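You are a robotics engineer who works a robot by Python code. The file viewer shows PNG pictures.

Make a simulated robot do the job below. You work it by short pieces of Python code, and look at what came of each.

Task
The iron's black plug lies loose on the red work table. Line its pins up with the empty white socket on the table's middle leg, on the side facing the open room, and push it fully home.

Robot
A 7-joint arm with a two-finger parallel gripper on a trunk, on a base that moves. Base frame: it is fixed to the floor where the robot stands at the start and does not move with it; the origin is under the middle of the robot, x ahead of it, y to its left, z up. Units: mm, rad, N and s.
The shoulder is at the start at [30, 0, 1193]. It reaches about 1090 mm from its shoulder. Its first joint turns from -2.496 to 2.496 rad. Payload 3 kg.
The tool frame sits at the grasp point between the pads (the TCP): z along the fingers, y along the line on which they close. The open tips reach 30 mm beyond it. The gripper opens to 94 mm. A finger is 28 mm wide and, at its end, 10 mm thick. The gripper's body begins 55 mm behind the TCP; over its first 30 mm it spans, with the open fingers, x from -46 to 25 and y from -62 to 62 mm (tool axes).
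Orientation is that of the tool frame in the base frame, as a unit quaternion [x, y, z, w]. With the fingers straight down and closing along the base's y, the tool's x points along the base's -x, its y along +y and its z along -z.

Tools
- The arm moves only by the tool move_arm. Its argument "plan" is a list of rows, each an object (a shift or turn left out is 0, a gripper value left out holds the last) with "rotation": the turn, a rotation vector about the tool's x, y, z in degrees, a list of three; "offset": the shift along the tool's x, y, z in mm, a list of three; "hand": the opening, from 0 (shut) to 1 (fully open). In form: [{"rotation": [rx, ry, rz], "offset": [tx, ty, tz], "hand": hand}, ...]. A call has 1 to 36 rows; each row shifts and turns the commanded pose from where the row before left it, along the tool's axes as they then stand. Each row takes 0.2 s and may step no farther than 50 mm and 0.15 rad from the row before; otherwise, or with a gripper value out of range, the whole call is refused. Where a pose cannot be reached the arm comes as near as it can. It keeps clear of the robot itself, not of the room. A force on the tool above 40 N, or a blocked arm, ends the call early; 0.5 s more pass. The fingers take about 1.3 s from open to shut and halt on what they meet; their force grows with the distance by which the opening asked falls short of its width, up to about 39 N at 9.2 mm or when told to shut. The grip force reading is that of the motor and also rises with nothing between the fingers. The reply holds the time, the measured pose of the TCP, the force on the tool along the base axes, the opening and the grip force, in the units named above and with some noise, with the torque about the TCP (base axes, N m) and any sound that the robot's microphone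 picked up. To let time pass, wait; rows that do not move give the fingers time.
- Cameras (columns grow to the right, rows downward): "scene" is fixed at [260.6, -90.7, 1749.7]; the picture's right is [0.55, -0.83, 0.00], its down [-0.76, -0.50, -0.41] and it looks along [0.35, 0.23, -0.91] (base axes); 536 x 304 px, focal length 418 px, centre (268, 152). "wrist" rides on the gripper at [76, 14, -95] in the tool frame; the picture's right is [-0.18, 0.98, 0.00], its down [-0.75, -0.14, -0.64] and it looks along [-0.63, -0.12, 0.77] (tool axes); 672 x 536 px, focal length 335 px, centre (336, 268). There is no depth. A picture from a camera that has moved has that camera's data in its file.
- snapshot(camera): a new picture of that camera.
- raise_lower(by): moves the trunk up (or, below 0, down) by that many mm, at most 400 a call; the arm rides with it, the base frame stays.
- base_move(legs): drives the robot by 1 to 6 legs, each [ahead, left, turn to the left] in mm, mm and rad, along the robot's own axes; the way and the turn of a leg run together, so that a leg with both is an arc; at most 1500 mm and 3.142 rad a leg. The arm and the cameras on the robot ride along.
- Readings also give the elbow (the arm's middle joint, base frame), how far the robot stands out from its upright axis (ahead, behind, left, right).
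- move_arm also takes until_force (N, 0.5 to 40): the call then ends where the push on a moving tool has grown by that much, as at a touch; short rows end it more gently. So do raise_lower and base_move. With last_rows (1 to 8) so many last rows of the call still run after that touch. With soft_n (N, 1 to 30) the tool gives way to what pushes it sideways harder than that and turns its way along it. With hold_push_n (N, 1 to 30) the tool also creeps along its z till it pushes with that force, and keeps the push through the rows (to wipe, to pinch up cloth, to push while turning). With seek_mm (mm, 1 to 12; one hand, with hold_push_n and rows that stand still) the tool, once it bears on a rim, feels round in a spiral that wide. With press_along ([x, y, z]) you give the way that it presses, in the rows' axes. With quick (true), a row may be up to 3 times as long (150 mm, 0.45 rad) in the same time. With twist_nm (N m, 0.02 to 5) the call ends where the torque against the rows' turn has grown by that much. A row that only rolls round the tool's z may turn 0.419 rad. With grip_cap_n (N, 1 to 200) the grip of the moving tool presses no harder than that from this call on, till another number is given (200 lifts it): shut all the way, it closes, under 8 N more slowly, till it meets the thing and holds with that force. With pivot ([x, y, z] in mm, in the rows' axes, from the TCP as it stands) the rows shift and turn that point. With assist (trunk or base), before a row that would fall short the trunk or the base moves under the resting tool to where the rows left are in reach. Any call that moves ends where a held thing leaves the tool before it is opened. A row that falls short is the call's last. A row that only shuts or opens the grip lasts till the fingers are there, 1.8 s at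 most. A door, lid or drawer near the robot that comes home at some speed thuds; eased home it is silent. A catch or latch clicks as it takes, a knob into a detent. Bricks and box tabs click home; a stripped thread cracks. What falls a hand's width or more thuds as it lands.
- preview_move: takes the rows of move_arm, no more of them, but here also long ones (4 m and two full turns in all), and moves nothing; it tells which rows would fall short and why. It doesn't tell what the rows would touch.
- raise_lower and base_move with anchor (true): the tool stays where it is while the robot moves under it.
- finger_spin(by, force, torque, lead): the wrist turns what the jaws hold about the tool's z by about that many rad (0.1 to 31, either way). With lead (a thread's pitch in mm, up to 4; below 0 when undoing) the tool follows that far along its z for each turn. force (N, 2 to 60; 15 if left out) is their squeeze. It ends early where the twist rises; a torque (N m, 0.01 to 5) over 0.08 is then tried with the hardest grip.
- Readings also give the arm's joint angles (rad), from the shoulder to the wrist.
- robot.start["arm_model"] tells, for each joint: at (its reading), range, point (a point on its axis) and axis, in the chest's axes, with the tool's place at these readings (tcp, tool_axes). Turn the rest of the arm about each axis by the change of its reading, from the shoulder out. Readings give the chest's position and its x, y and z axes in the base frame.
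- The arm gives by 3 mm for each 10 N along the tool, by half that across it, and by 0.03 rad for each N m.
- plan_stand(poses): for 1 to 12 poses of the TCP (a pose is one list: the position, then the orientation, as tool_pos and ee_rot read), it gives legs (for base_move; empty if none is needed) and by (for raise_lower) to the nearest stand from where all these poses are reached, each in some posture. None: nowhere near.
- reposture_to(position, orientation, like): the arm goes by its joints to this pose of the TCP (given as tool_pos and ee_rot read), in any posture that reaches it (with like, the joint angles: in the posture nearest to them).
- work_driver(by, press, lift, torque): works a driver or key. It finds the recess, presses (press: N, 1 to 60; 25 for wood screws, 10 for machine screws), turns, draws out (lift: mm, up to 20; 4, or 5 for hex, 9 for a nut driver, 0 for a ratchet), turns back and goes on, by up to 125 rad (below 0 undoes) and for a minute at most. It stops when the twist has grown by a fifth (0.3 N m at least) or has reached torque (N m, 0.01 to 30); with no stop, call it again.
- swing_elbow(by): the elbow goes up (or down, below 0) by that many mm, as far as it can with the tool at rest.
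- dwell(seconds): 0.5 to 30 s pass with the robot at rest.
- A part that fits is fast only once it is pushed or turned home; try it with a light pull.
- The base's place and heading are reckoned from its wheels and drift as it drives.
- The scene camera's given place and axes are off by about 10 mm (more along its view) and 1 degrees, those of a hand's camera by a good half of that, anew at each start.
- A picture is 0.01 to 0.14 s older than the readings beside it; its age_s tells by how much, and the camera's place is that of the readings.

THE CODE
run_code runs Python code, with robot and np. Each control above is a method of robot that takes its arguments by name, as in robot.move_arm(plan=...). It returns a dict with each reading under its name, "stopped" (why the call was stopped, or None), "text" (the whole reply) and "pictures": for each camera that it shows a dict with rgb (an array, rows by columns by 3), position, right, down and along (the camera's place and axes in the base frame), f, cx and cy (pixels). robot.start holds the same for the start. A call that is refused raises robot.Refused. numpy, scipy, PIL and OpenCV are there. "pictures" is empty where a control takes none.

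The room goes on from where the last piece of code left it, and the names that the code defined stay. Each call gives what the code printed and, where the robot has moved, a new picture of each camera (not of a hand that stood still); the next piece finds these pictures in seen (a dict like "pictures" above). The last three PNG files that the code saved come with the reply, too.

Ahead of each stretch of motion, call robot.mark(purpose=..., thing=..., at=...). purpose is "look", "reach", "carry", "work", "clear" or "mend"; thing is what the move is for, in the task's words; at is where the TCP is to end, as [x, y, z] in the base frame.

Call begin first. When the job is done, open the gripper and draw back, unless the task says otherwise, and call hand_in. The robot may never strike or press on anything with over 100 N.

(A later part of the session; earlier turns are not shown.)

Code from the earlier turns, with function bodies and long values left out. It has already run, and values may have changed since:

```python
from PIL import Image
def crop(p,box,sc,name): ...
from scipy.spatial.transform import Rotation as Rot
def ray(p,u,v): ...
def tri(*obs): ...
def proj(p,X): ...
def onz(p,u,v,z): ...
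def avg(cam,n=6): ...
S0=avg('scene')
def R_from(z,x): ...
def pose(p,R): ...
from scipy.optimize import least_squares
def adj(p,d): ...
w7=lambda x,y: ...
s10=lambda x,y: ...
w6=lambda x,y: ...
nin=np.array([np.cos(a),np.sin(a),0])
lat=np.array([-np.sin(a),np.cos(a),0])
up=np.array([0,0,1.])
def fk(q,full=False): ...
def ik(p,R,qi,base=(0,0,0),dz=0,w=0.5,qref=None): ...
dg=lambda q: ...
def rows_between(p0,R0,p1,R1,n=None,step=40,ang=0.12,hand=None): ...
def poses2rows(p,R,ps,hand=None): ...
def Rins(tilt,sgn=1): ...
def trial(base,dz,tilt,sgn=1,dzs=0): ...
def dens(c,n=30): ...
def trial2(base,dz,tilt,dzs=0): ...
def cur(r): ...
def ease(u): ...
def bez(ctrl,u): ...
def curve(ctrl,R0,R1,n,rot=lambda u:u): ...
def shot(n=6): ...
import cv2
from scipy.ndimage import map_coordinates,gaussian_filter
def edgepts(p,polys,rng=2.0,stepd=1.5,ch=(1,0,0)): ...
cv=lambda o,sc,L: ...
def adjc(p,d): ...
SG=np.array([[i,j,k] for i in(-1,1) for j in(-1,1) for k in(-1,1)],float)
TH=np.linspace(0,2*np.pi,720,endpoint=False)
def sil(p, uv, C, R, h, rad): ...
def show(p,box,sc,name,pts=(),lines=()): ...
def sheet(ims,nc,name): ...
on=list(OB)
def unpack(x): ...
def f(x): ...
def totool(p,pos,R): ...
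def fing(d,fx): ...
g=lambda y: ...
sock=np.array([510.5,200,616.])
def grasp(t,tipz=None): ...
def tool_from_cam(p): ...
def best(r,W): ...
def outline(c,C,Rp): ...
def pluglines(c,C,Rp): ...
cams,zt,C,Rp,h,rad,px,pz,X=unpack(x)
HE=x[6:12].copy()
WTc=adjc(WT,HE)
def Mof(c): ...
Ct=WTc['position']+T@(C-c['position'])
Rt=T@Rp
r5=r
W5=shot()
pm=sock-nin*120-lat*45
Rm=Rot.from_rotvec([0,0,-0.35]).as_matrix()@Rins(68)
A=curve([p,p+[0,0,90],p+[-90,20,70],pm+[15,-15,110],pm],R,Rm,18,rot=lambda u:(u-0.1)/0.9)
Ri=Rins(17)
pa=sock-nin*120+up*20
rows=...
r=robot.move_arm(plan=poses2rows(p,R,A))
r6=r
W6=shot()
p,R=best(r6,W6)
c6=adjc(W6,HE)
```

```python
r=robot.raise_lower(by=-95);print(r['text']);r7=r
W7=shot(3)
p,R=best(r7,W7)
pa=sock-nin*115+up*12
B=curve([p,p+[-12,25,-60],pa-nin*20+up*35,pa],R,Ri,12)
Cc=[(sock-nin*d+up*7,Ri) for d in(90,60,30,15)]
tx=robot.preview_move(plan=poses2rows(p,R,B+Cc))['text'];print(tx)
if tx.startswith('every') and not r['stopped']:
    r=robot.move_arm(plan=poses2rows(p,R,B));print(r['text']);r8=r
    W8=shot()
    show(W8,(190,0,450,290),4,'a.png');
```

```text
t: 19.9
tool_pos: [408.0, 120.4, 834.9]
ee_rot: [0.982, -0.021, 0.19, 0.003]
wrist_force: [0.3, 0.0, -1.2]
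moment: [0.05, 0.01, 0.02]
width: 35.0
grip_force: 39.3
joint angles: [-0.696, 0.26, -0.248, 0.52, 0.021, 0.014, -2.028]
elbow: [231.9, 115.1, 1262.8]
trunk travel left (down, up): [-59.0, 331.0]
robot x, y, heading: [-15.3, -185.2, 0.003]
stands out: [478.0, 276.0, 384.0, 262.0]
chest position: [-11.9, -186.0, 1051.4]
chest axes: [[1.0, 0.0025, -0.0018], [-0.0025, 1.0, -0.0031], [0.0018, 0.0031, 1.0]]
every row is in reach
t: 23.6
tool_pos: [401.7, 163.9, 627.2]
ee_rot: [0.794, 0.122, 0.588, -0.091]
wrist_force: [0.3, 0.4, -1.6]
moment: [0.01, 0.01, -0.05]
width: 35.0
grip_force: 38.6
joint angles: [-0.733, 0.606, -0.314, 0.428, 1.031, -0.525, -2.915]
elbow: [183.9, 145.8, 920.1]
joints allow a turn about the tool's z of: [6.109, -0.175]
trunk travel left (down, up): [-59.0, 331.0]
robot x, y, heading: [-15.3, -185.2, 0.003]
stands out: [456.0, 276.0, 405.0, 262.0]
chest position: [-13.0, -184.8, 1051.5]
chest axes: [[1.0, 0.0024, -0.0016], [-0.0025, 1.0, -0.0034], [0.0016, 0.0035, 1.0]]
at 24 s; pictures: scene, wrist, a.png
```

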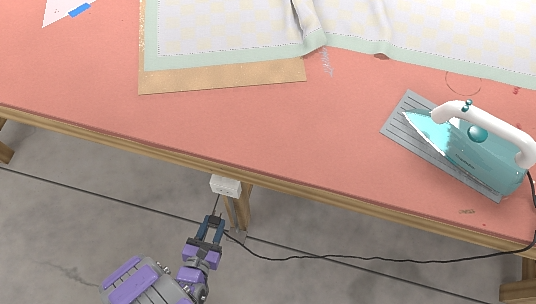

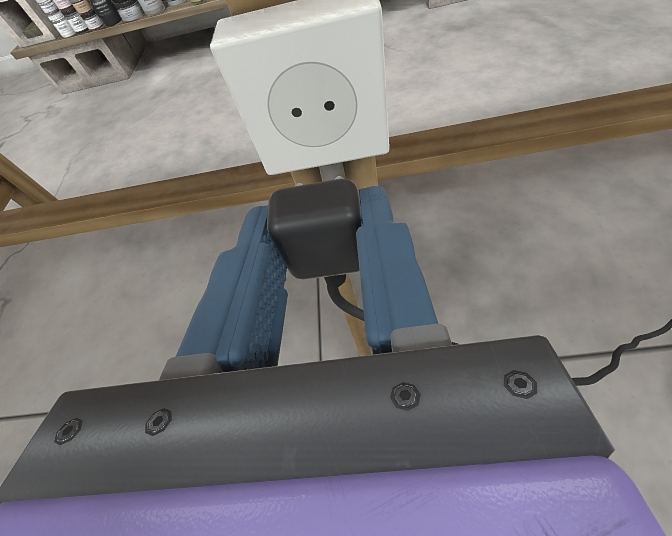

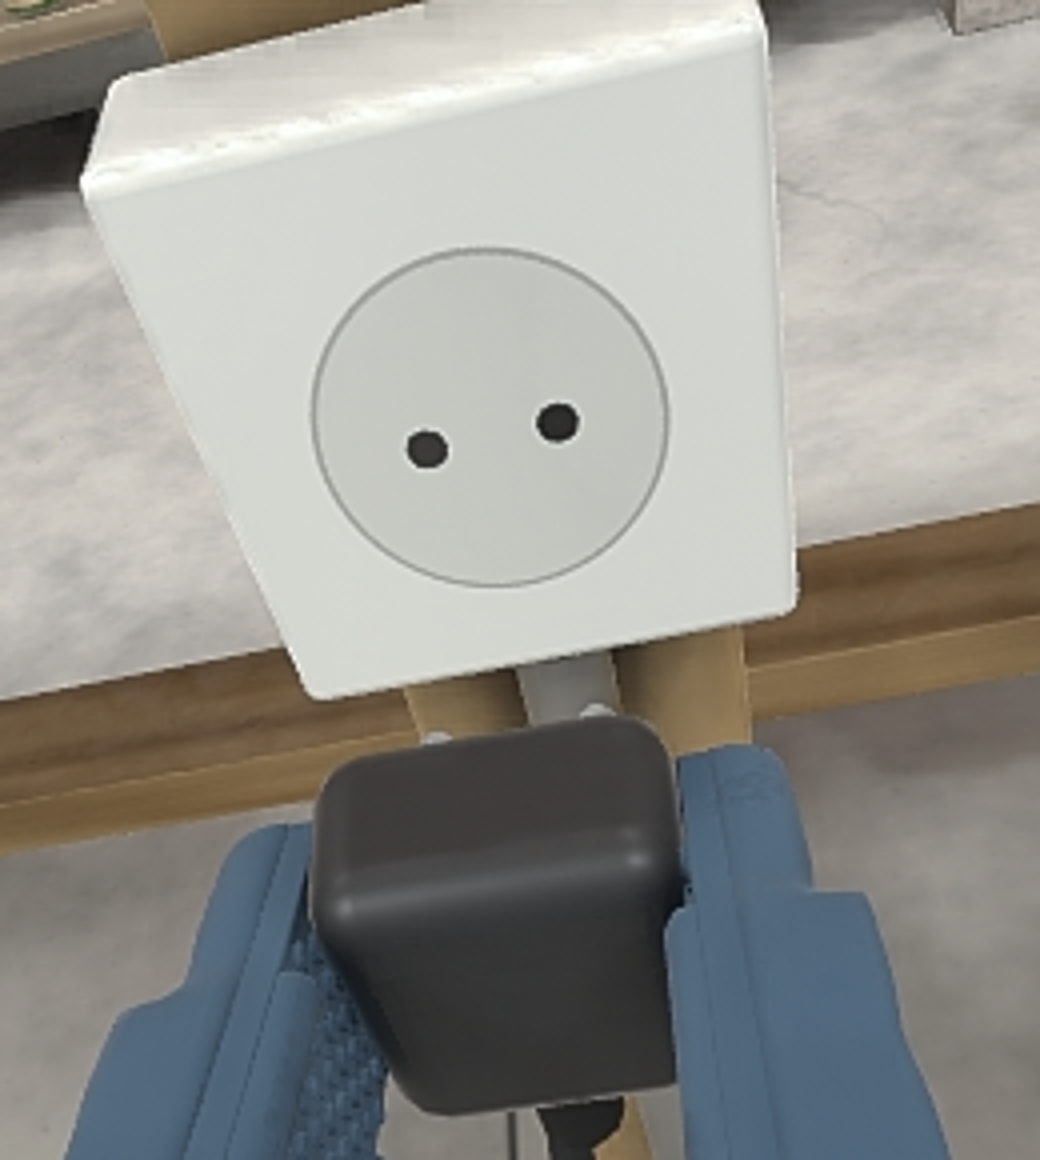

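```python
# plug in hand
PL=[cv((240,130),6,[(178,412),(200,378),(235,356),(320,338)]),cv((240,130),6,[(390,326),(560,298)]),cv((240,130),6,[(630,293),(665,302),(692,333),(698,350)]),
    cv((240,130),6,[(292,835),(320,875),(350,892),(390,894),(495,880)]),cv((240,130),6,[(660,854),(708,846)])]
e5=edgepts(W5,PL,stepd=1.5);e6=edgepts(W6,PL,stepd=1.5)
PTIP=[(9.5,(240+595/6,130+274/6)),(-9.5,(240+354/6,130+317/6))]
def tipuv(c,Cq,Rq,yy):
    P=Cq+Rq@[0,yy,29.0];u=proj(c,P);return u+[0,-2.2*c['f']/((P-c['position'])@c['along'])]
def fitplug(e,C0,R0,tips=PTIP):
    def ff(v):
        Cq=C0+v[:3];Rq=R0@Rot.from_rotvec(v[3:]).as_matrix()
        return np.r_[sil(WTc,e,Cq,Rq,h,rad)/0.2,Cq[1]/0.5,Rq[0,1]/0.01,Rq[2,1]/0.01,v[:3]/3,np.concatenate([(tipuv(WTc,Cq,Rq,yy)-uv)/1.0 for yy,uv in tips]) if tips else []]
    rs=least_squares(ff,np.zeros(6),x_scale='jac',loss='soft_l1');v=rs.x
    Cq=C0+v[:3];Rq=R0@Rot.from_rotvec(v[3:]).as_matrix()
    print('plug',Cq,np.degrees(Rot.from_matrix(Rq).as_rotvec()),'cost',round(rs.cost,1),'sd',np.sqrt(np.diag(np.linalg.inv(rs.jac.T@rs.jac)))*[1,1,1,57,57,57],rs.fun[-4:])
    return Cq,Rq
fitplug(e5,Ct+[0,1.56,-1.2],Rt);fitplug(e6,Ct+[0,1.56,-1.2],Rt);fitplug(e6,Ct+[0,1.56,-1.2],Rt,None)
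Ch,Rh=fitplug(np.r_[e5,e6],Ct+[0,1.56,-1.2],Rt)
print('tip corners in plug',Rh.T@([14,0,30]-Ch),Rh.T@([-14,0,30]-Ch))
show(W8,(240,150,400,300),7,'a.png',lines=pluglines(WTc,Ch,Rh))
def blob(p,u,v,rd=7):
    g=p['rgb'].astype(float).mean(2);u0,v0=int(u)-rd,int(v)-rd;w=g[v0:v0+2*rd+1,u0:u0+2*rd+1]
    bg=np.median(np.r_[w[0],w[-1],w[:,0],w[:,-1]]);m=np.clip((bg*0.85-w)/(bg*0.85-w.min()*1.5),0,1);vv,uu=np.mgrid[:2*rd+1,:2*rd+1]
    return np.array([u0+.5+(m*uu).sum()/m.sum(),v0+.5+(m*vv).sum()/m.sum()])
print(blob(W8,296.8,112.2),blob(W8,329.4,105.6))
u=proj(adjc(W7,HE),sock).astype(int);print(u)
show(W7,(u[0]-80,u[1]-85,u[0]+80,u[1]+35),8,'b.png');
```

```text
plug [-0.154 -0.067 24.923] [-0.162 17.116  0.337] cost 7.9 sd [0.2   0.084 0.352 0.286 0.506 0.292] [-0.186 -0.173 -0.109 -0.331]
plug [-0.019 -0.    24.959] [-0.175 16.878  0.699] cost 7.1 sd [0.199 0.085 0.35  0.279 0.512 0.302] [ 0.04  -0.203  0.067 -0.585]
plug [ 0.095  0.037 24.759] [-0.212 17.185  0.667] cost 6.8 sd [0.26  0.101 0.456 0.31  0.679 0.319] [-0.192 -0.299  0.014 -0.064]
plug [-0.06  -0.03  24.896] [-0.166 17.101  0.556] cost 23.0 sd [0.166 0.07  0.292 0.232 0.425 0.237] [-0.088 -0.278 -0.065 -0.564]
tip corners in plug [11.937 -0.118  9.012] [-14.824   0.162   0.779]
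[296.845 112.442] [329.453 105.671]
[237 105]
at 24 s; pictures: a.png, b.png
```

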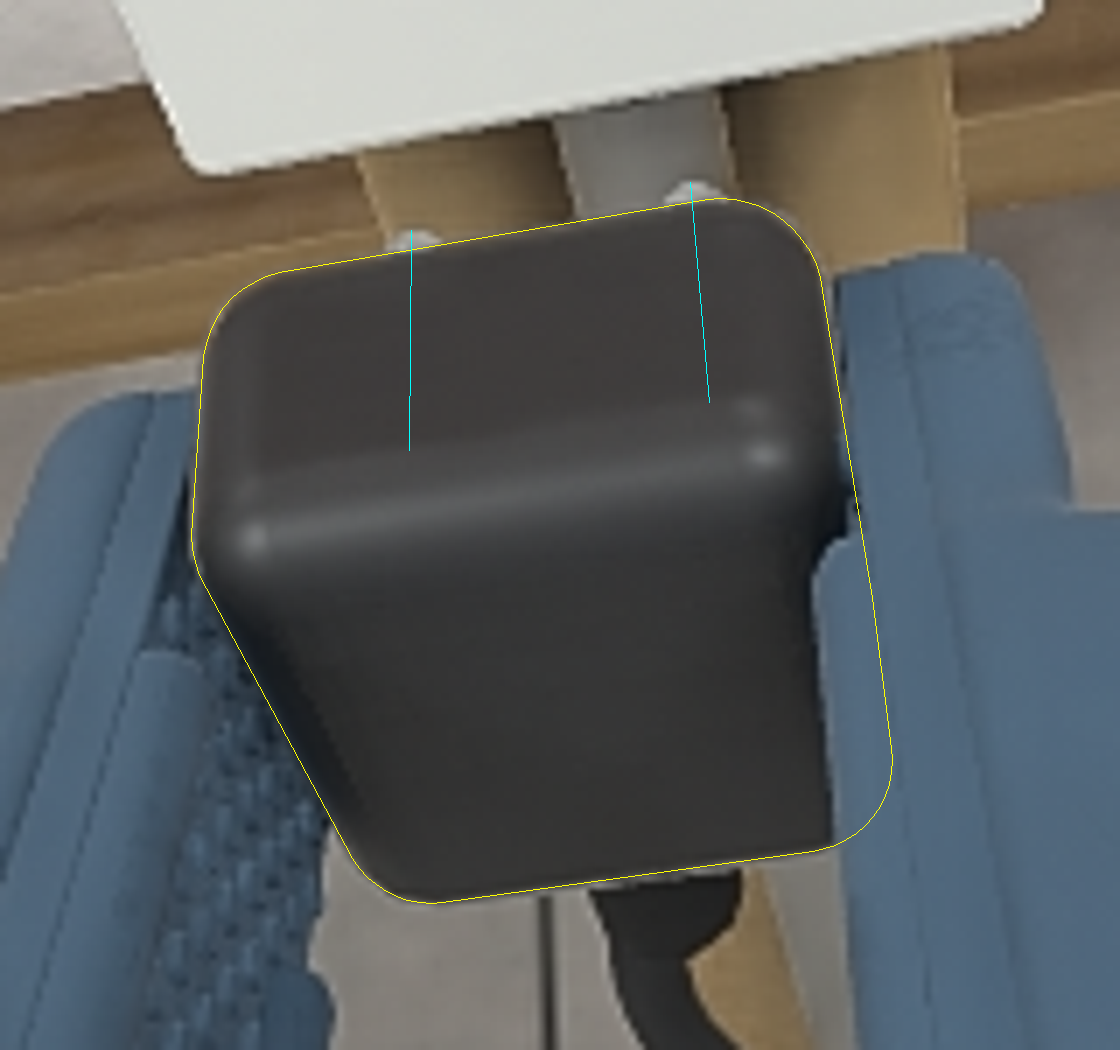

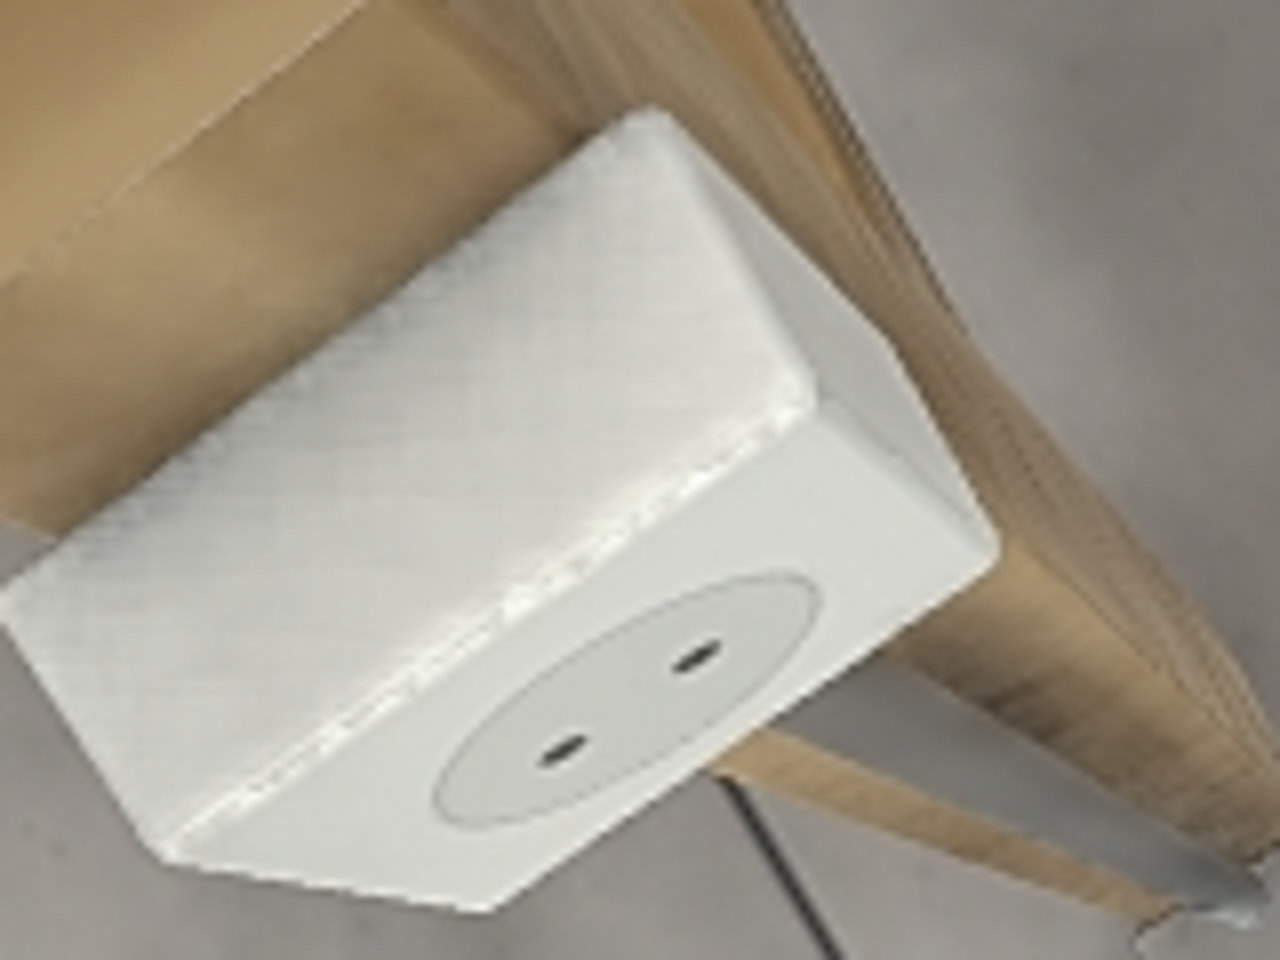

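```python
Bc=(0,0,1)
SV={'W6':W6,'W7':W7,'W8':W8}
SE={'W8':edgepts(W8,[cv((190,0),4,[(115,80),(85,180)]),cv((190,0),4,[(170,63),(420,4)]),cv((190,0),4,[(84,195),(95,220)]),cv((190,0),4,[(286,655),(303,692)]),cv((190,0),4,[(325,699),(785,613)]),cv((190,0),4,[(798,595),(796,550)]),cv((190,0),4,[(768,42),(762,5)])],stepd=2,ch=Bc),
'W7':edgepts(W7,[cv((157,20),8,[(60,540),(630,110)]),cv((157,20),8,[(675,115),(880,325)]),cv((157,20),8,[(897,350),(997,530)]),cv((157,20),8,[(985,572),(500,908)]),cv((157,20),8,[(465,912),(175,865)]),cv((157,20),8,[(148,852),(5,625)])],stepd=3,ch=Bc),
'W6':edgepts(W6,[cv((195,50),8,[(625,128),(738,248)]),cv((195,50),8,[(750,268),(822,400)]),cv((195,50),8,[(815,440),(425,703)]),cv((195,50),8,[(395,706),(235,680)]),cv((195,50),8,[(210,668),(100,500)])],stepd=3,ch=Bc)}
SH={'W8':[blob(W8,296.8,112.2),blob(W8,329.4,105.6)],'W7':[np.array([157+563/8,20+751/8]),np.array([157+697/8,20+657/8])],'W6':[np.array([195+498/8,50+584/8]),np.array([195+603/8,50+513/8])]}
def Rsock(a):return R_from([np.cos(a),np.sin(a),0],up)
def fitsock():
    ks=list(SV)
    def un(v):return v[:3],Rsock(v[3]),v[4:7],v[7],v[8],v[9],{k:adjc(SV[k],HE+v[10:16]+v[16+6*i:22+6*i]) for i,k in enumerate(ks)}
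    def ff(v):
        S,Rs,hs,rs,sp,off,cs=un(v);r=[v[10:13]/[.35,.6,1.],v[13:16]/0.0025,[(sp-9.5)/0.1,(off-0.5)/0.7,(rs-3)/1]]
        for i,k in enumerate(ks):
            c=cs[k];r+=[v[16+6*i:19+6*i]/0.7,v[19+6*i:22+6*i]/0.002]
            r.append(sil(c,SE[k],S+Rs[:,2]*(hs[2]+off),Rs,hs,rs)/((S-c['position'])@c['along']/c['f'])/0.8)
            for sg,uv in zip((-1,1),SH[k]):r.append((proj(c,S+sg*sp*Rs[:,1])-uv)/0.2)
        return np.concatenate(r)
    rs=least_squares(ff,np.r_[sock,np.radians(17.8),40,40,18,3,9.5,0.5,np.zeros(6+6*len(ks))],x_scale='jac',max_nfev=40);v=rs.x
    sd=np.sqrt(np.diag(np.linalg.inv(rs.jac.T@rs.jac)))
    print('sock',v[:3],sd[:3],np.degrees(v[3]),np.degrees(sd[3]),v[4:10],'cost',rs.cost,len(rs.fun));print(v[10:].reshape(-1,6)*[1,1,1,57,57,57])
    return un(v)
S,Rs,hs,rs_,sp,off,cs=fitsock()
def sock_in_tool(c):
    T=Mof(WTc)@Mof(c).T;return WTc['position']+T@(S-c['position']),T@Rs
St,Rst=sock_in_tool(cs['W8'])
print('plug centre in socket frame',Rst.T@(Ch-St),'rot',np.degrees(Rot.from_matrix(Rst.T@Rh).as_rotvec()))
```

```text
sock [509.181 200.234 618.543] [0.9   0.93  1.225] 17.746036438625364 0.21336763025908617 [42.072 42.059 14.996  3.488  9.49   0.267] cost 6.587183927072585 318
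[[-0.026 -0.085 -0.299  0.05   0.038  0.023]
 [-0.086 -0.059 -0.02   0.016 -0.007 -0.02 ]
 [ 0.113 -0.18   0.034  0.015  0.039  0.015]
 [-0.132  0.123 -0.16   0.001 -0.008  0.019]]
plug centre in socket frame [  0.538   1.391 -90.587] rot [-0.261  0.21   0.49 ]
at 24 s; pictures: none, as the robot has not moved
```

```python
Rhn=Rot.from_rotvec(np.radians([-0.1,17.1,0.3])).as_matrix()
def goal(St,Rst,z,dx=0,dy=0):
    Rn=Rst@Rhn.T;return St+Rst@[dx,dy,z]-Rn@Ch,Rn
I3=np.eye(3);Z3=np.zeros(3)
pn,Rn=goal(St,Rst,-38.5)
A=curve([Z3,pn],I3,Rn,6)
tx=robot.preview_move(plan=poses2rows(Z3,I3,A+[goal(St,Rst,z) for z in(-30,-20,-11,0,8)]))['text'];print(tx)
if tx.startswith('every'):
    r=robot.move_arm(plan=poses2rows(Z3,I3,A));print(r['text']);r9=r
    W9=shot()
    show(W9,(190,0,450,290),4,'a.png');
```

```text
every row is in reach
t: 25.2
tool_pos: [450.0, 182.6, 627.9]
ee_rot: [0.794, 0.123, 0.588, -0.091]
wrist_force: [-0.2, -0.4, -1.7]
moment: [0.03, 0.04, -0.04]
width: 35.0
grip_force: 39.5
joint angles: [-0.761, 0.6, -0.199, 0.405, 0.829, -0.506, -3.0]
elbow: [227.1, 140.4, 924.8]
joints allow a turn about the tool's z of: [6.283, 0.0]
trunk travel left (down, up): [-59.0, 331.0]
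robot x, y, heading: [-15.3, -185.2, 0.003]
stands out: [505.0, 276.0, 407.0, 262.0]
chest position: [-13.8, -185.2, 1052.1]
chest axes: [[1.0, 0.0026, -0.0019], [-0.0026, 1.0, -0.0035], [0.0019, 0.0035, 1.0]]
at 26 s; pictures: scene, wrist, a.png
```

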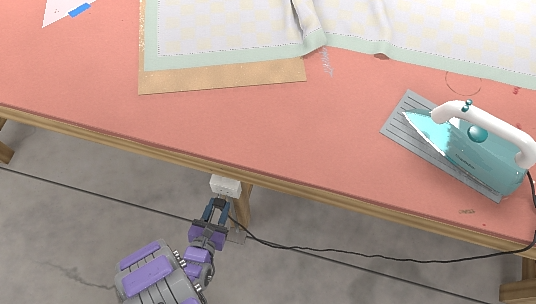

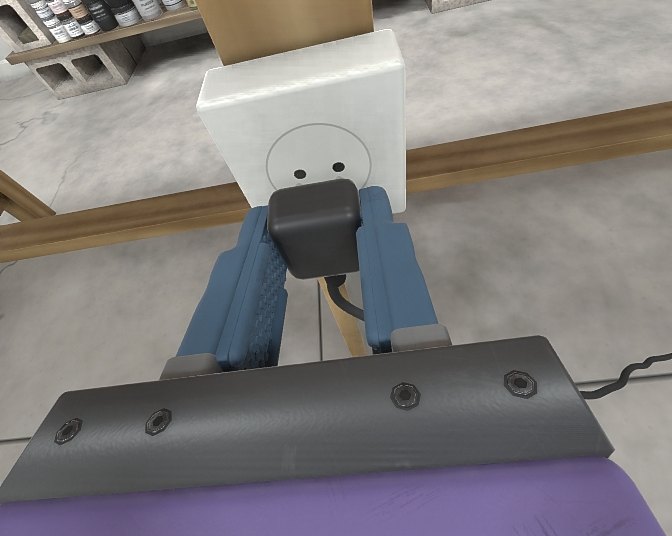

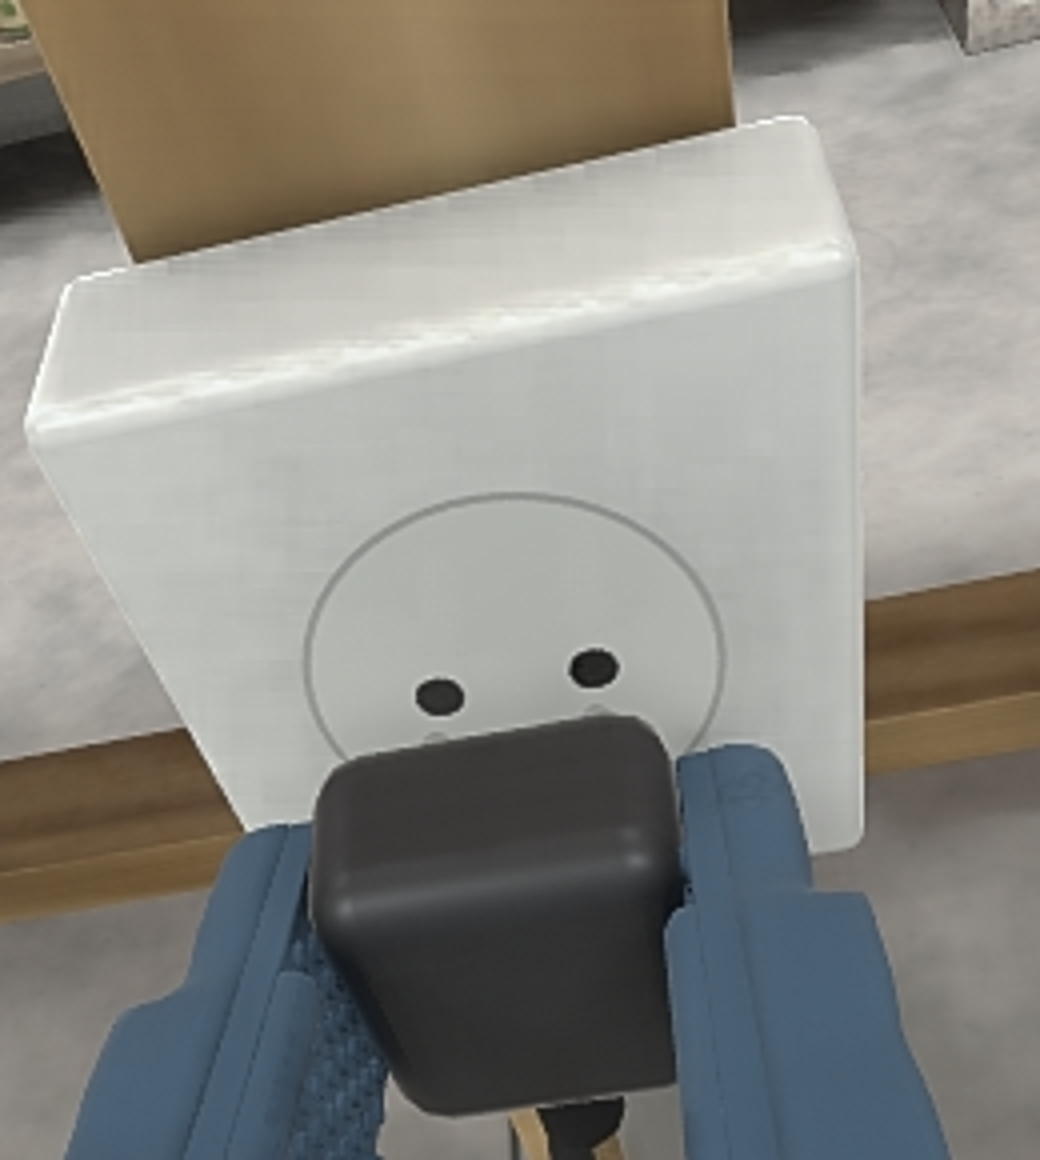

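```python
SV['W9']=W9
SE['W9']=edgepts(W9,[cv((190,0),4,[(140,262),(730,127)]),cv((190,0),4,[(180,732),(242,828)]),cv((190,0),4,[(865,605),(865,740)])],stepd=2,ch=Bc)
SH['W9']=[blob(W9,300,174.2,9),blob(W9,338.5,167,9)]
S,Rs,hs,rs_,sp,off,cs=fitsock()
St,Rst=sock_in_tool(cs['W9'])
print('plug centre in socket frame',Rst.T@(Ch-St),'rot',np.degrees(Rot.from_matrix(Rst.T@Rh).as_rotvec()))
print('tips',[Rst.T@(Ch+Rh@[0,yy,31.2]-St) for yy in(-9.5,9.5)])
print(robot.preview_move(plan=poses2rows(Z3,I3,[goal(St,Rst,z) for z in np.arange(-36,10,2)]))['text'])
print(best(r9,W9)[0],best(r8,W8)[0])
```

```text
sock [509.031 200.034 619.327] [0.769 0.777 1.011] 17.735104175114362 0.19853842239023312 [42.016 42.001 14.978  3.556  9.462  0.267] cost 8.165284398521235 436
[[-0.023 -0.033 -0.303  0.05   0.031  0.034]
 [-0.077 -0.055 -0.017  0.017 -0.005 -0.018]
 [ 0.104 -0.15  -0.047  0.017  0.039  0.016]
 [-0.138 -0.222 -0.501  0.042 -0.007  0.018]
 [ 0.018  0.382  0.416 -0.043 -0.008  0.007]]
plug centre in socket frame [  0.552  -0.455 -38.403] rot [-0.326  0.199  0.469]
tips [array([ 0.737, -9.776, -7.15 ]), array([ 0.582,  9.223, -7.258])]
every row is in reach
[449.924 182.088 627.677] [401.273 163.976 626.57 ]
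at 26 s; pictures: scene, wrist
```

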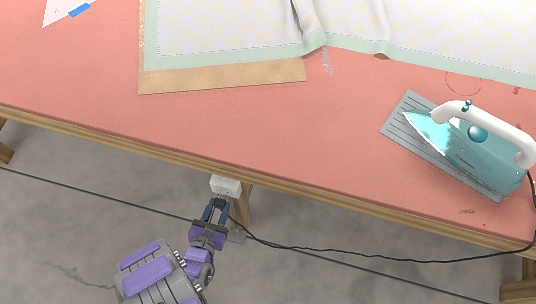

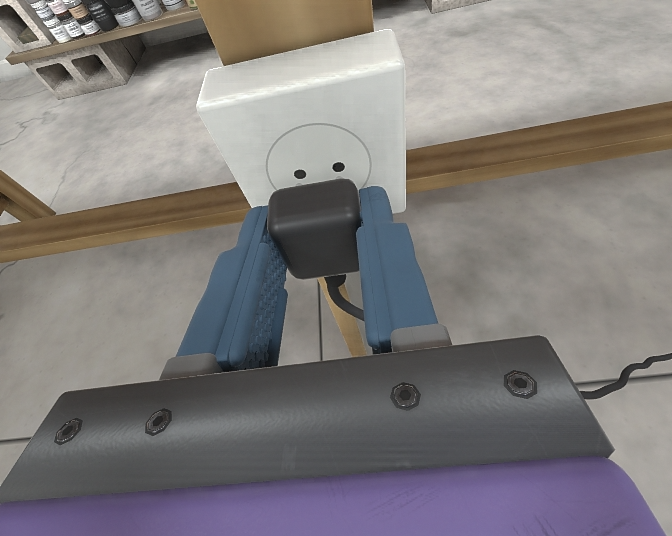

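```python
p,R=best(r9,W9)
home=p+R@goal(St,Rst,-11.5)[0];print(home)
robot.mark(purpose='work',thing="the iron's black plug, pushed home into the white socket",at=[float(v) for v in home.round()])
A=[goal(St,Rst,z) for z in(-36,-33.5,-31.5,-29.5,-27.5,-25,-22,-19,-16,-13.5,-11.5)]
r=robot.move_arm(plan=poses2rows(Z3,I3,A),until_force=10);print(r['text']);r10=r
W10=shot()
print('moved',Rs.T@(best(r10,W10)[0]-p),'force',Rs.T@r['wrist_force'])
show(W10,(190,20,450,310),4,'a.png',lines=pluglines(WTc,Ch,Rh)[:1]);
```

```text
[475.73  189.797 627.194]
t: 29.0
tool_pos: [470.1, 188.6, 627.7]
ee_rot: [0.795, 0.128, 0.586, -0.089]
wrist_force: [1.6, -1.2, 0.2]
moment: [0.1, -0.02, -0.14]
width: 35.0
grip_force: 38.9
joint angles: [-0.956, 0.597, -0.017, 0.398, 0.649, -0.489, -3.0]
elbow: [243.0, 145.6, 927.6]
joints allow a turn about the tool's z of: [6.283, 0.0]
trunk travel left (down, up): [-60.0, 330.0]
robot x, y, heading: [-15.2, -185.1, 0.003]
stands out: [525.0, 276.0, 413.0, 262.0]
chest position: [-13.7, -185.4, 1052.2]
chest axes: [[1.0, 0.0024, -0.0019], [-0.0024, 1.0, -0.0032], [0.0019, 0.0032, 1.0]]
stopped in row 11: the force on the tool changed by as much as was asked; the commanded pose now lies on the row's line, as far along as the tool got
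moved [-0.432  0.037 20.95 ] force [0.2   1.63  1.158]
at 29 s; pictures: scene, wrist, a.png
```

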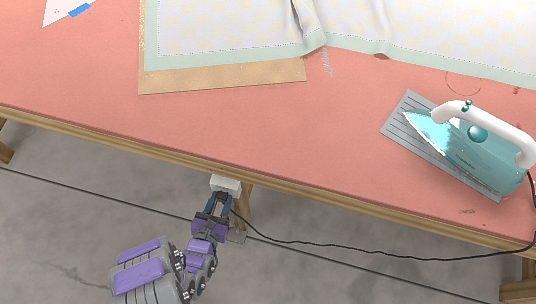

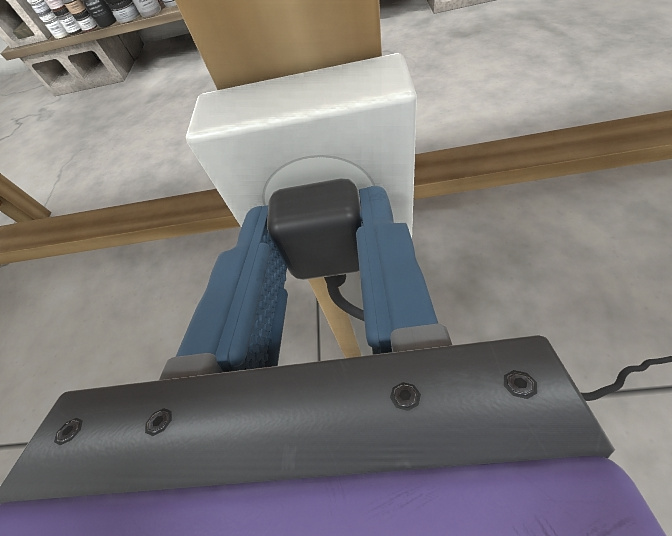

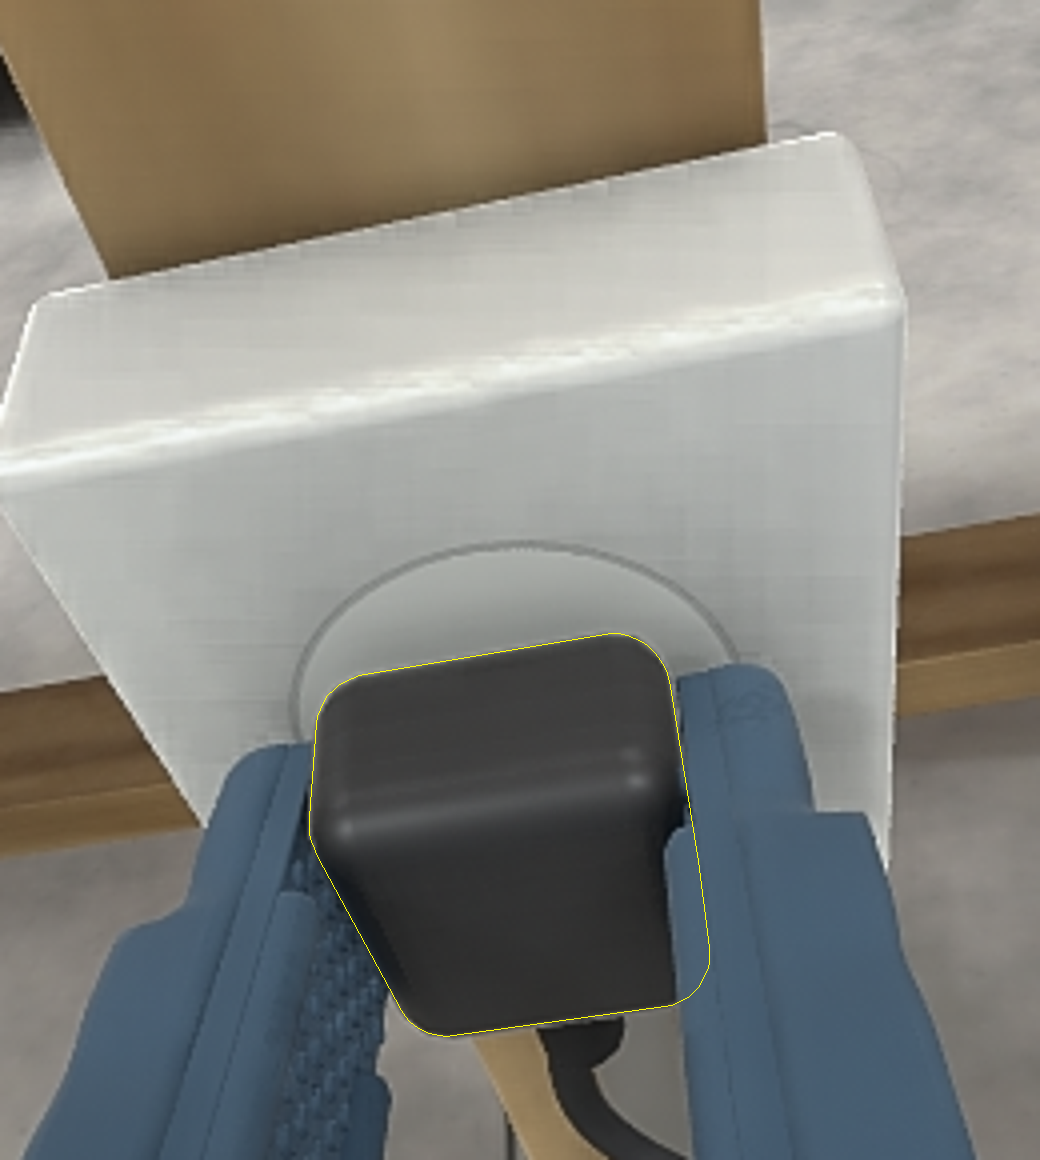

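```python
def sockedges(W,St,Rst):
    # points on the top back edge, and on both sides where the rail lies behind them
    V=St+Rst[:,2]*(hs[2]+off)+(SG*(hs-rs_))@Rst.T;pts=[]
    for v in V:
        d=v-WTc['position'];d/=np.linalg.norm(d);e1=np.cross(d,WTc['down']);e1/=np.linalg.norm(e1);e2=np.cross(d,e1)
        pts.append(proj(WTc,v+rs_*(np.outer(np.cos(TH[::15]),e1)+np.outer(np.sin(TH[::15]),e2))))
    H=cv2.convexHull(np.concatenate(pts).astype(np.float32))[:,0];H=np.r_[H,H[:1]]
    e=edgepts(W,[[a,b] for a,b in zip(H[:-1],H[1:]) if np.linalg.norm(a-b)>15],rng=4,stepd=2,ch=Bc)
    g=W['rgb'][...,2].astype(float);o=e-H.mean(0);o/=np.linalg.norm(o,axis=1)[:,None]
    gi=map_coordinates(g,(e-4*o).T[::-1],order=1);go=map_coordinates(g,(e+4*o).T[::-1],order=1)
    return e[(gi-go>80)&(e[:,1]<222)],H
def ringpts(W,St,Rst,rr):
    g=W['rgb'].astype(float).mean(2);out=[]
    for a in np.radians(np.arange(-62,45,3)):
        d=Rst@[np.cos(a),np.sin(a),0];Q=proj(WTc,St+np.outer(rr+np.linspace(-1.8,1.8,37),d))
        v=map_coordinates(g,[Q[:,1]-.5,Q[:,0]-.5],order=3);v=np.linspace(v[0],v[-1],37)-v;w=np.clip(v-0.5*v.max(),0,None);out.append(w@Q/w.sum())
    return np.array(out)
def ringr(uv,St,Rst):
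    o=[]
    for u in uv:
        a,d=ray(WTc,*u);o.append(np.linalg.norm(a+d*((St-a)@Rst[:,2])/(d@Rst[:,2])-St))
    return np.array(o)
rr=ringr(ringpts(W9,St,Rst,25),St,Rst);print('ring',rr.mean(),rr.std());RR=rr.mean()
def measure(r,W):
    p,R=best(r,W);S1=R.T@(S-p);R1=R.T@Rs
    for it in range(2):
        e,H=sockedges(W,S1,R1);ru=ringpts(W,S1,R1,RR);R0=R.T@Rs
        def ff(v):
            Rq=R0@Rot.from_rotvec(v[3:]).as_matrix()
            return np.r_[sil(WTc,e,v[:3]+Rq[:,2]*(hs[2]+off),Rq,hs,rs_)/0.25,(ringr(ru,v[:3],Rq)-RR)/0.25,v[3:]/0.004]
        q=least_squares(ff,np.r_[S1,0,0,0],x_scale='jac',loss='soft_l1');S1=q.x[:3];R1=R0@Rot.from_rotvec(q.x[3:]).as_matrix()
    return S1,R1
def report(r,W):
    S1,R1=measure(r,W)
    Cq,Rq=fitplug(edgepts(W,[PL[0][1:]]+PL[1:],rng=3,stepd=1.5),Ch,Rh,None)
    c=R1.T@(Cq-S1);print('plug centre in socket frame',c,'gap',round(off-c[2]-h[2],2),'(fixed grip',round(off-(R1.T@(Ch-S1))[2]-h[2],2),') rot',np.degrees(Rot.from_matrix(R1.T@Rq).as_rotvec()),'force',Rs.T@r['wrist_force'])
    return S1,R1
report(r9,W9);S1,R1=report(r10,W10)
step=R1@[-0.1,0,1.5]
r=robot.move_arm(plan=[{'offset':[float(v) for v in step]}]*13,until_force=32);print(r['text']);r11=r
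W11=shot();S1,R1=report(r11,W11)
print('moved',Rs.T@(best(r11,W11)[0]-p))
show(W11,(170,20,450,310),4,'a.png',lines=pluglines(WTc,Ch,Rh)[:1]);
```

```text
ring 24.72467557190562 0.029470682073988935
plug [ 0.195  0.089 24.31 ] [-0.043 17.502  0.247] cost 6.1 sd [0.481 0.125 0.818 0.314 1.16  0.351] [-0.008  0.085  0.039 -0.196]
plug centre in socket frame [  0.991  -0.332 -38.906] gap 27.51 (fixed grip 27.03 ) rot [-0.146  0.573  0.178] force [-1.7    0.32  -0.312]
plug [-0.047  0.009 24.689] [ 0.004 17.22   0.32 ] cost 4.8 sd [0.483 0.123 0.823 0.316 1.176 0.356] [ 0.09   0.004  0.013 -0.069]
plug centre in socket frame [  0.231  -0.162 -17.597] gap 6.2 (fixed grip 6.01 ) rot [ 0.26  -0.016 -0.226] force [0.2   1.63  1.158]
t: 32.3
tool_pos: [475.7, 190.6, 628.0]
ee_rot: [0.796, 0.127, 0.586, -0.089]
wrist_force: [-4.2, -5.3, 0.9]
moment: [0.12, 0.06, -0.09]
width: 35.0
grip_force: 38.5
joint angles: [-1.105, 0.6, 0.099, 0.387, 0.562, -0.473, -2.99]
elbow: [239.6, 148.8, 922.1]
joints allow a turn about the tool's z of: [6.283, 0.0]
trunk travel left (down, up): [-61.0, 329.0]
robot x, y, heading: [-15.0, -185.0, 0.003]
stands out: [531.0, 276.0, 415.0, 262.0]
chest position: [-13.2, -186.7, 1053.5]
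chest axes: [[1.0, 0.0023, -0.0013], [-0.0023, 1.0, -0.0024], [0.0013, 0.0024, 1.0]]
heard: snap
stopped in row 13: the force on the tool changed by as much as was asked; the commanded pose now lies on the row's line, as far along as the tool got
plug [ 0.058  0.    24.379] [-0.001 17.529  0.176] cost 5.3 sd [0.488 0.125 0.83  0.313 1.174 0.35 ] [ 0.045  0.039  0.01  -0.172]
plug centre in socket frame [  0.276  -0.248 -11.789] gap 0.4 (fixed grip -0.06 ) rot [ 0.074  0.266 -0.309] force [ 0.9    3.769 -5.615]
moved [-0.208 -0.31  27.315]
at 32 s; pictures: scene, wrist, a.png
```

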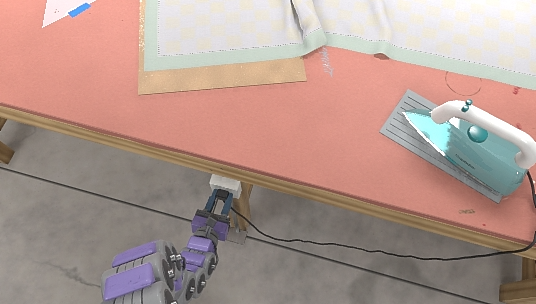

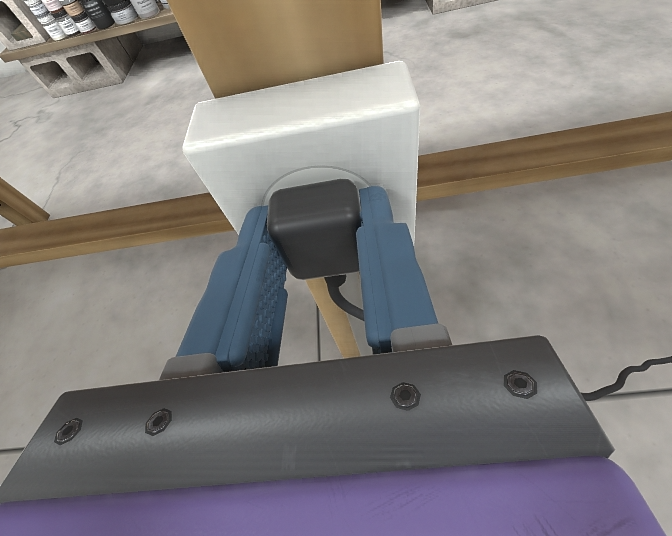

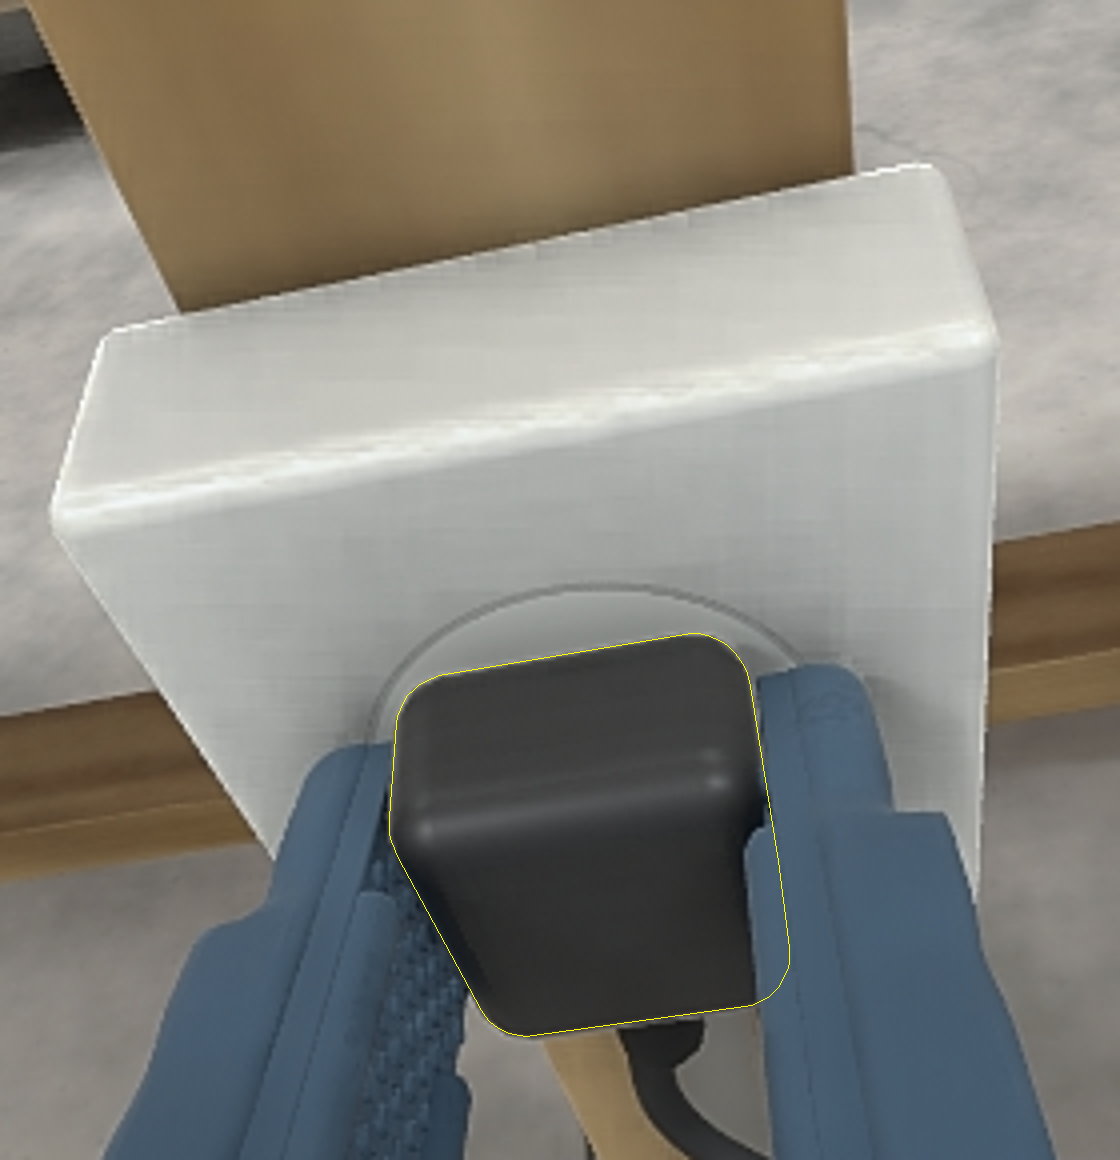

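```python
robot.mark(purpose='work',thing="the plug in the socket, checked with a light pull",at=[float(v) for v in home.round()])
step=R1@[0.1,0.15,-1.6]
r=robot.move_arm(plan=[{'offset':[float(v) for v in step]}]*2+[{},{},{}]);print(r['text']);r12=r
W12=shot();S1,R1=report(r12,W12)
print('moved',Rs.T@(best(r12,W12)[0]-p))
```

```text
t: 33.3
tool_pos: [475.7, 190.6, 627.9]
ee_rot: [0.794, 0.126, 0.588, -0.09]
wrist_force: [3.8, 0.4, 3.3]
mean force: [3.83, -0.26, 2.5]
moment: [0.09, 0.06, -0.06]
width: 35.0
grip_force: 39.0
joint angles: [-1.103, 0.6, 0.099, 0.387, 0.56, -0.475, -2.986]
elbow: [237.3, 151.3, 924.9]
joints allow a turn about the tool's z of: [6.283, 0.0]
trunk travel left (down, up): [-61.0, 329.0]
robot x, y, heading: [-15.2, -185.2, 0.003]
stands out: [531.0, 276.0, 415.0, 262.0]
chest position: [-13.0, -186.2, 1053.5]
chest axes: [[1.0, 0.0025, -0.0017], [-0.0025, 1.0, -0.0031], [0.0017, 0.0031, 1.0]]
plug [ 0.066 -0.    24.364] [ 0.04  17.553  0.176] cost 5.5 sd [0.493 0.125 0.837 0.316 1.183 0.351] [ 0.115  0.042  0.01  -0.178]
plug centre in socket frame [  0.223  -0.208 -11.787] gap 0.39 (fixed grip -0.08 ) rot [ 0.197  0.421 -0.214] force [3.3   0.777 3.741]
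moved [-0.073  0.199 26.72 ]
at 33 s; pictures: scene, wrist
```

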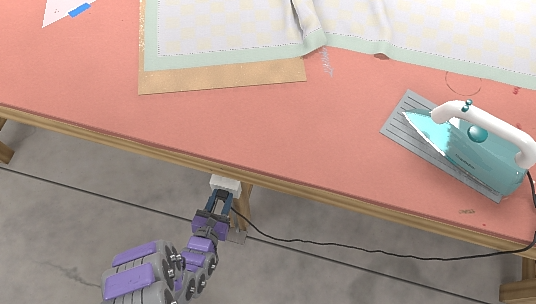

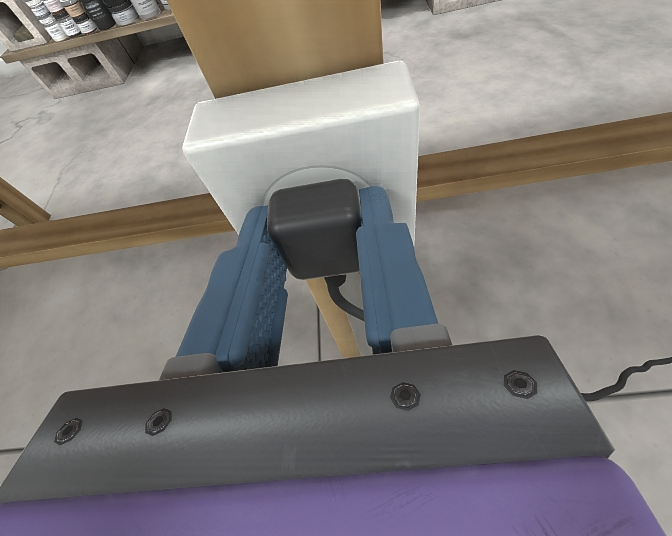

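```python
p,R=best(r12,W12)
pe=p-Rs[:,2]*90+up*18
A=curve([p,pe],R,R,6)
rows=[{'hand':0.62}]+poses2rows(p,R,A,hand=1.0)
tx=robot.preview_move(plan=rows)['text'];print(tx)
if tx.startswith('every'):
    robot.mark(purpose='clear',thing="the plug in the white socket",at=[float(v) for v in pe.round()])
    r=robot.move_arm(plan=rows);print(r['text']);r13=r
    W13=shot();S13=avg('scene',4)
    S1,R1=measure(r13,W13)
    Cq=S1+R1@[0,0,off-h[2]]
    H=outline(WTc,Cq,R1);e=edgepts(W13,[H],rng=2.5,stepd=1.5);e=e[~((e[:,1]>H[:,1].mean())&(abs(e[:,0]-proj(WTc,Cq-R1[:,0]*22)[0])<11))]
    q=least_squares(lambda v:sil(WTc,e,Cq+R1@[0,v[0],-v[1]],R1,h,rad)/0.2,[0,0],loss='soft_l1');print('side offset, gap',q.x,np.std(q.fun)*0.2)
    show(W13,(190,0,450,230),4,'a.png',lines=[(H,'yellow')])
    sheet([Image.fromarray(a['rgb']).resize((1072,608),Image.BICUBIC) for a in(S0,S13)],1,'b.png')
    crop(S13,(185,160,285,250),10,'c.png')
```

```text
every row is in reach
t: 36.0
tool_pos: [389.9, 162.5, 645.4]
ee_rot: [0.797, 0.127, 0.584, -0.09]
wrist_force: [-0.4, 1.3, 0.1]
moment: [0.0, 0.01, -0.02]
width: 94.1
grip_force: 0.1
joint angles: [-1.241, 0.583, 0.066, 0.464, 0.747, -0.529, -2.801]
elbow: [166.9, 167.5, 932.2]
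joints allow a turn about the tool's z of: [3.665, -0.175]
trunk travel left (down, up): [-61.0, 329.0]
robot x, y, heading: [-15.3, -185.2, 0.003]
stands out: [453.0, 276.0, 438.0, 262.0]
chest position: [-12.8, -185.5, 1053.9]
chest axes: [[1.0, 0.0024, -0.0014], [-0.0024, 1.0, -0.0036], [0.0014, 0.0036, 1.0]]
side offset, gap [-0.309  0.268] 0.10269150600698392
at 36 s; pictures: scene, wrist, a.png, b.png, c.png
```

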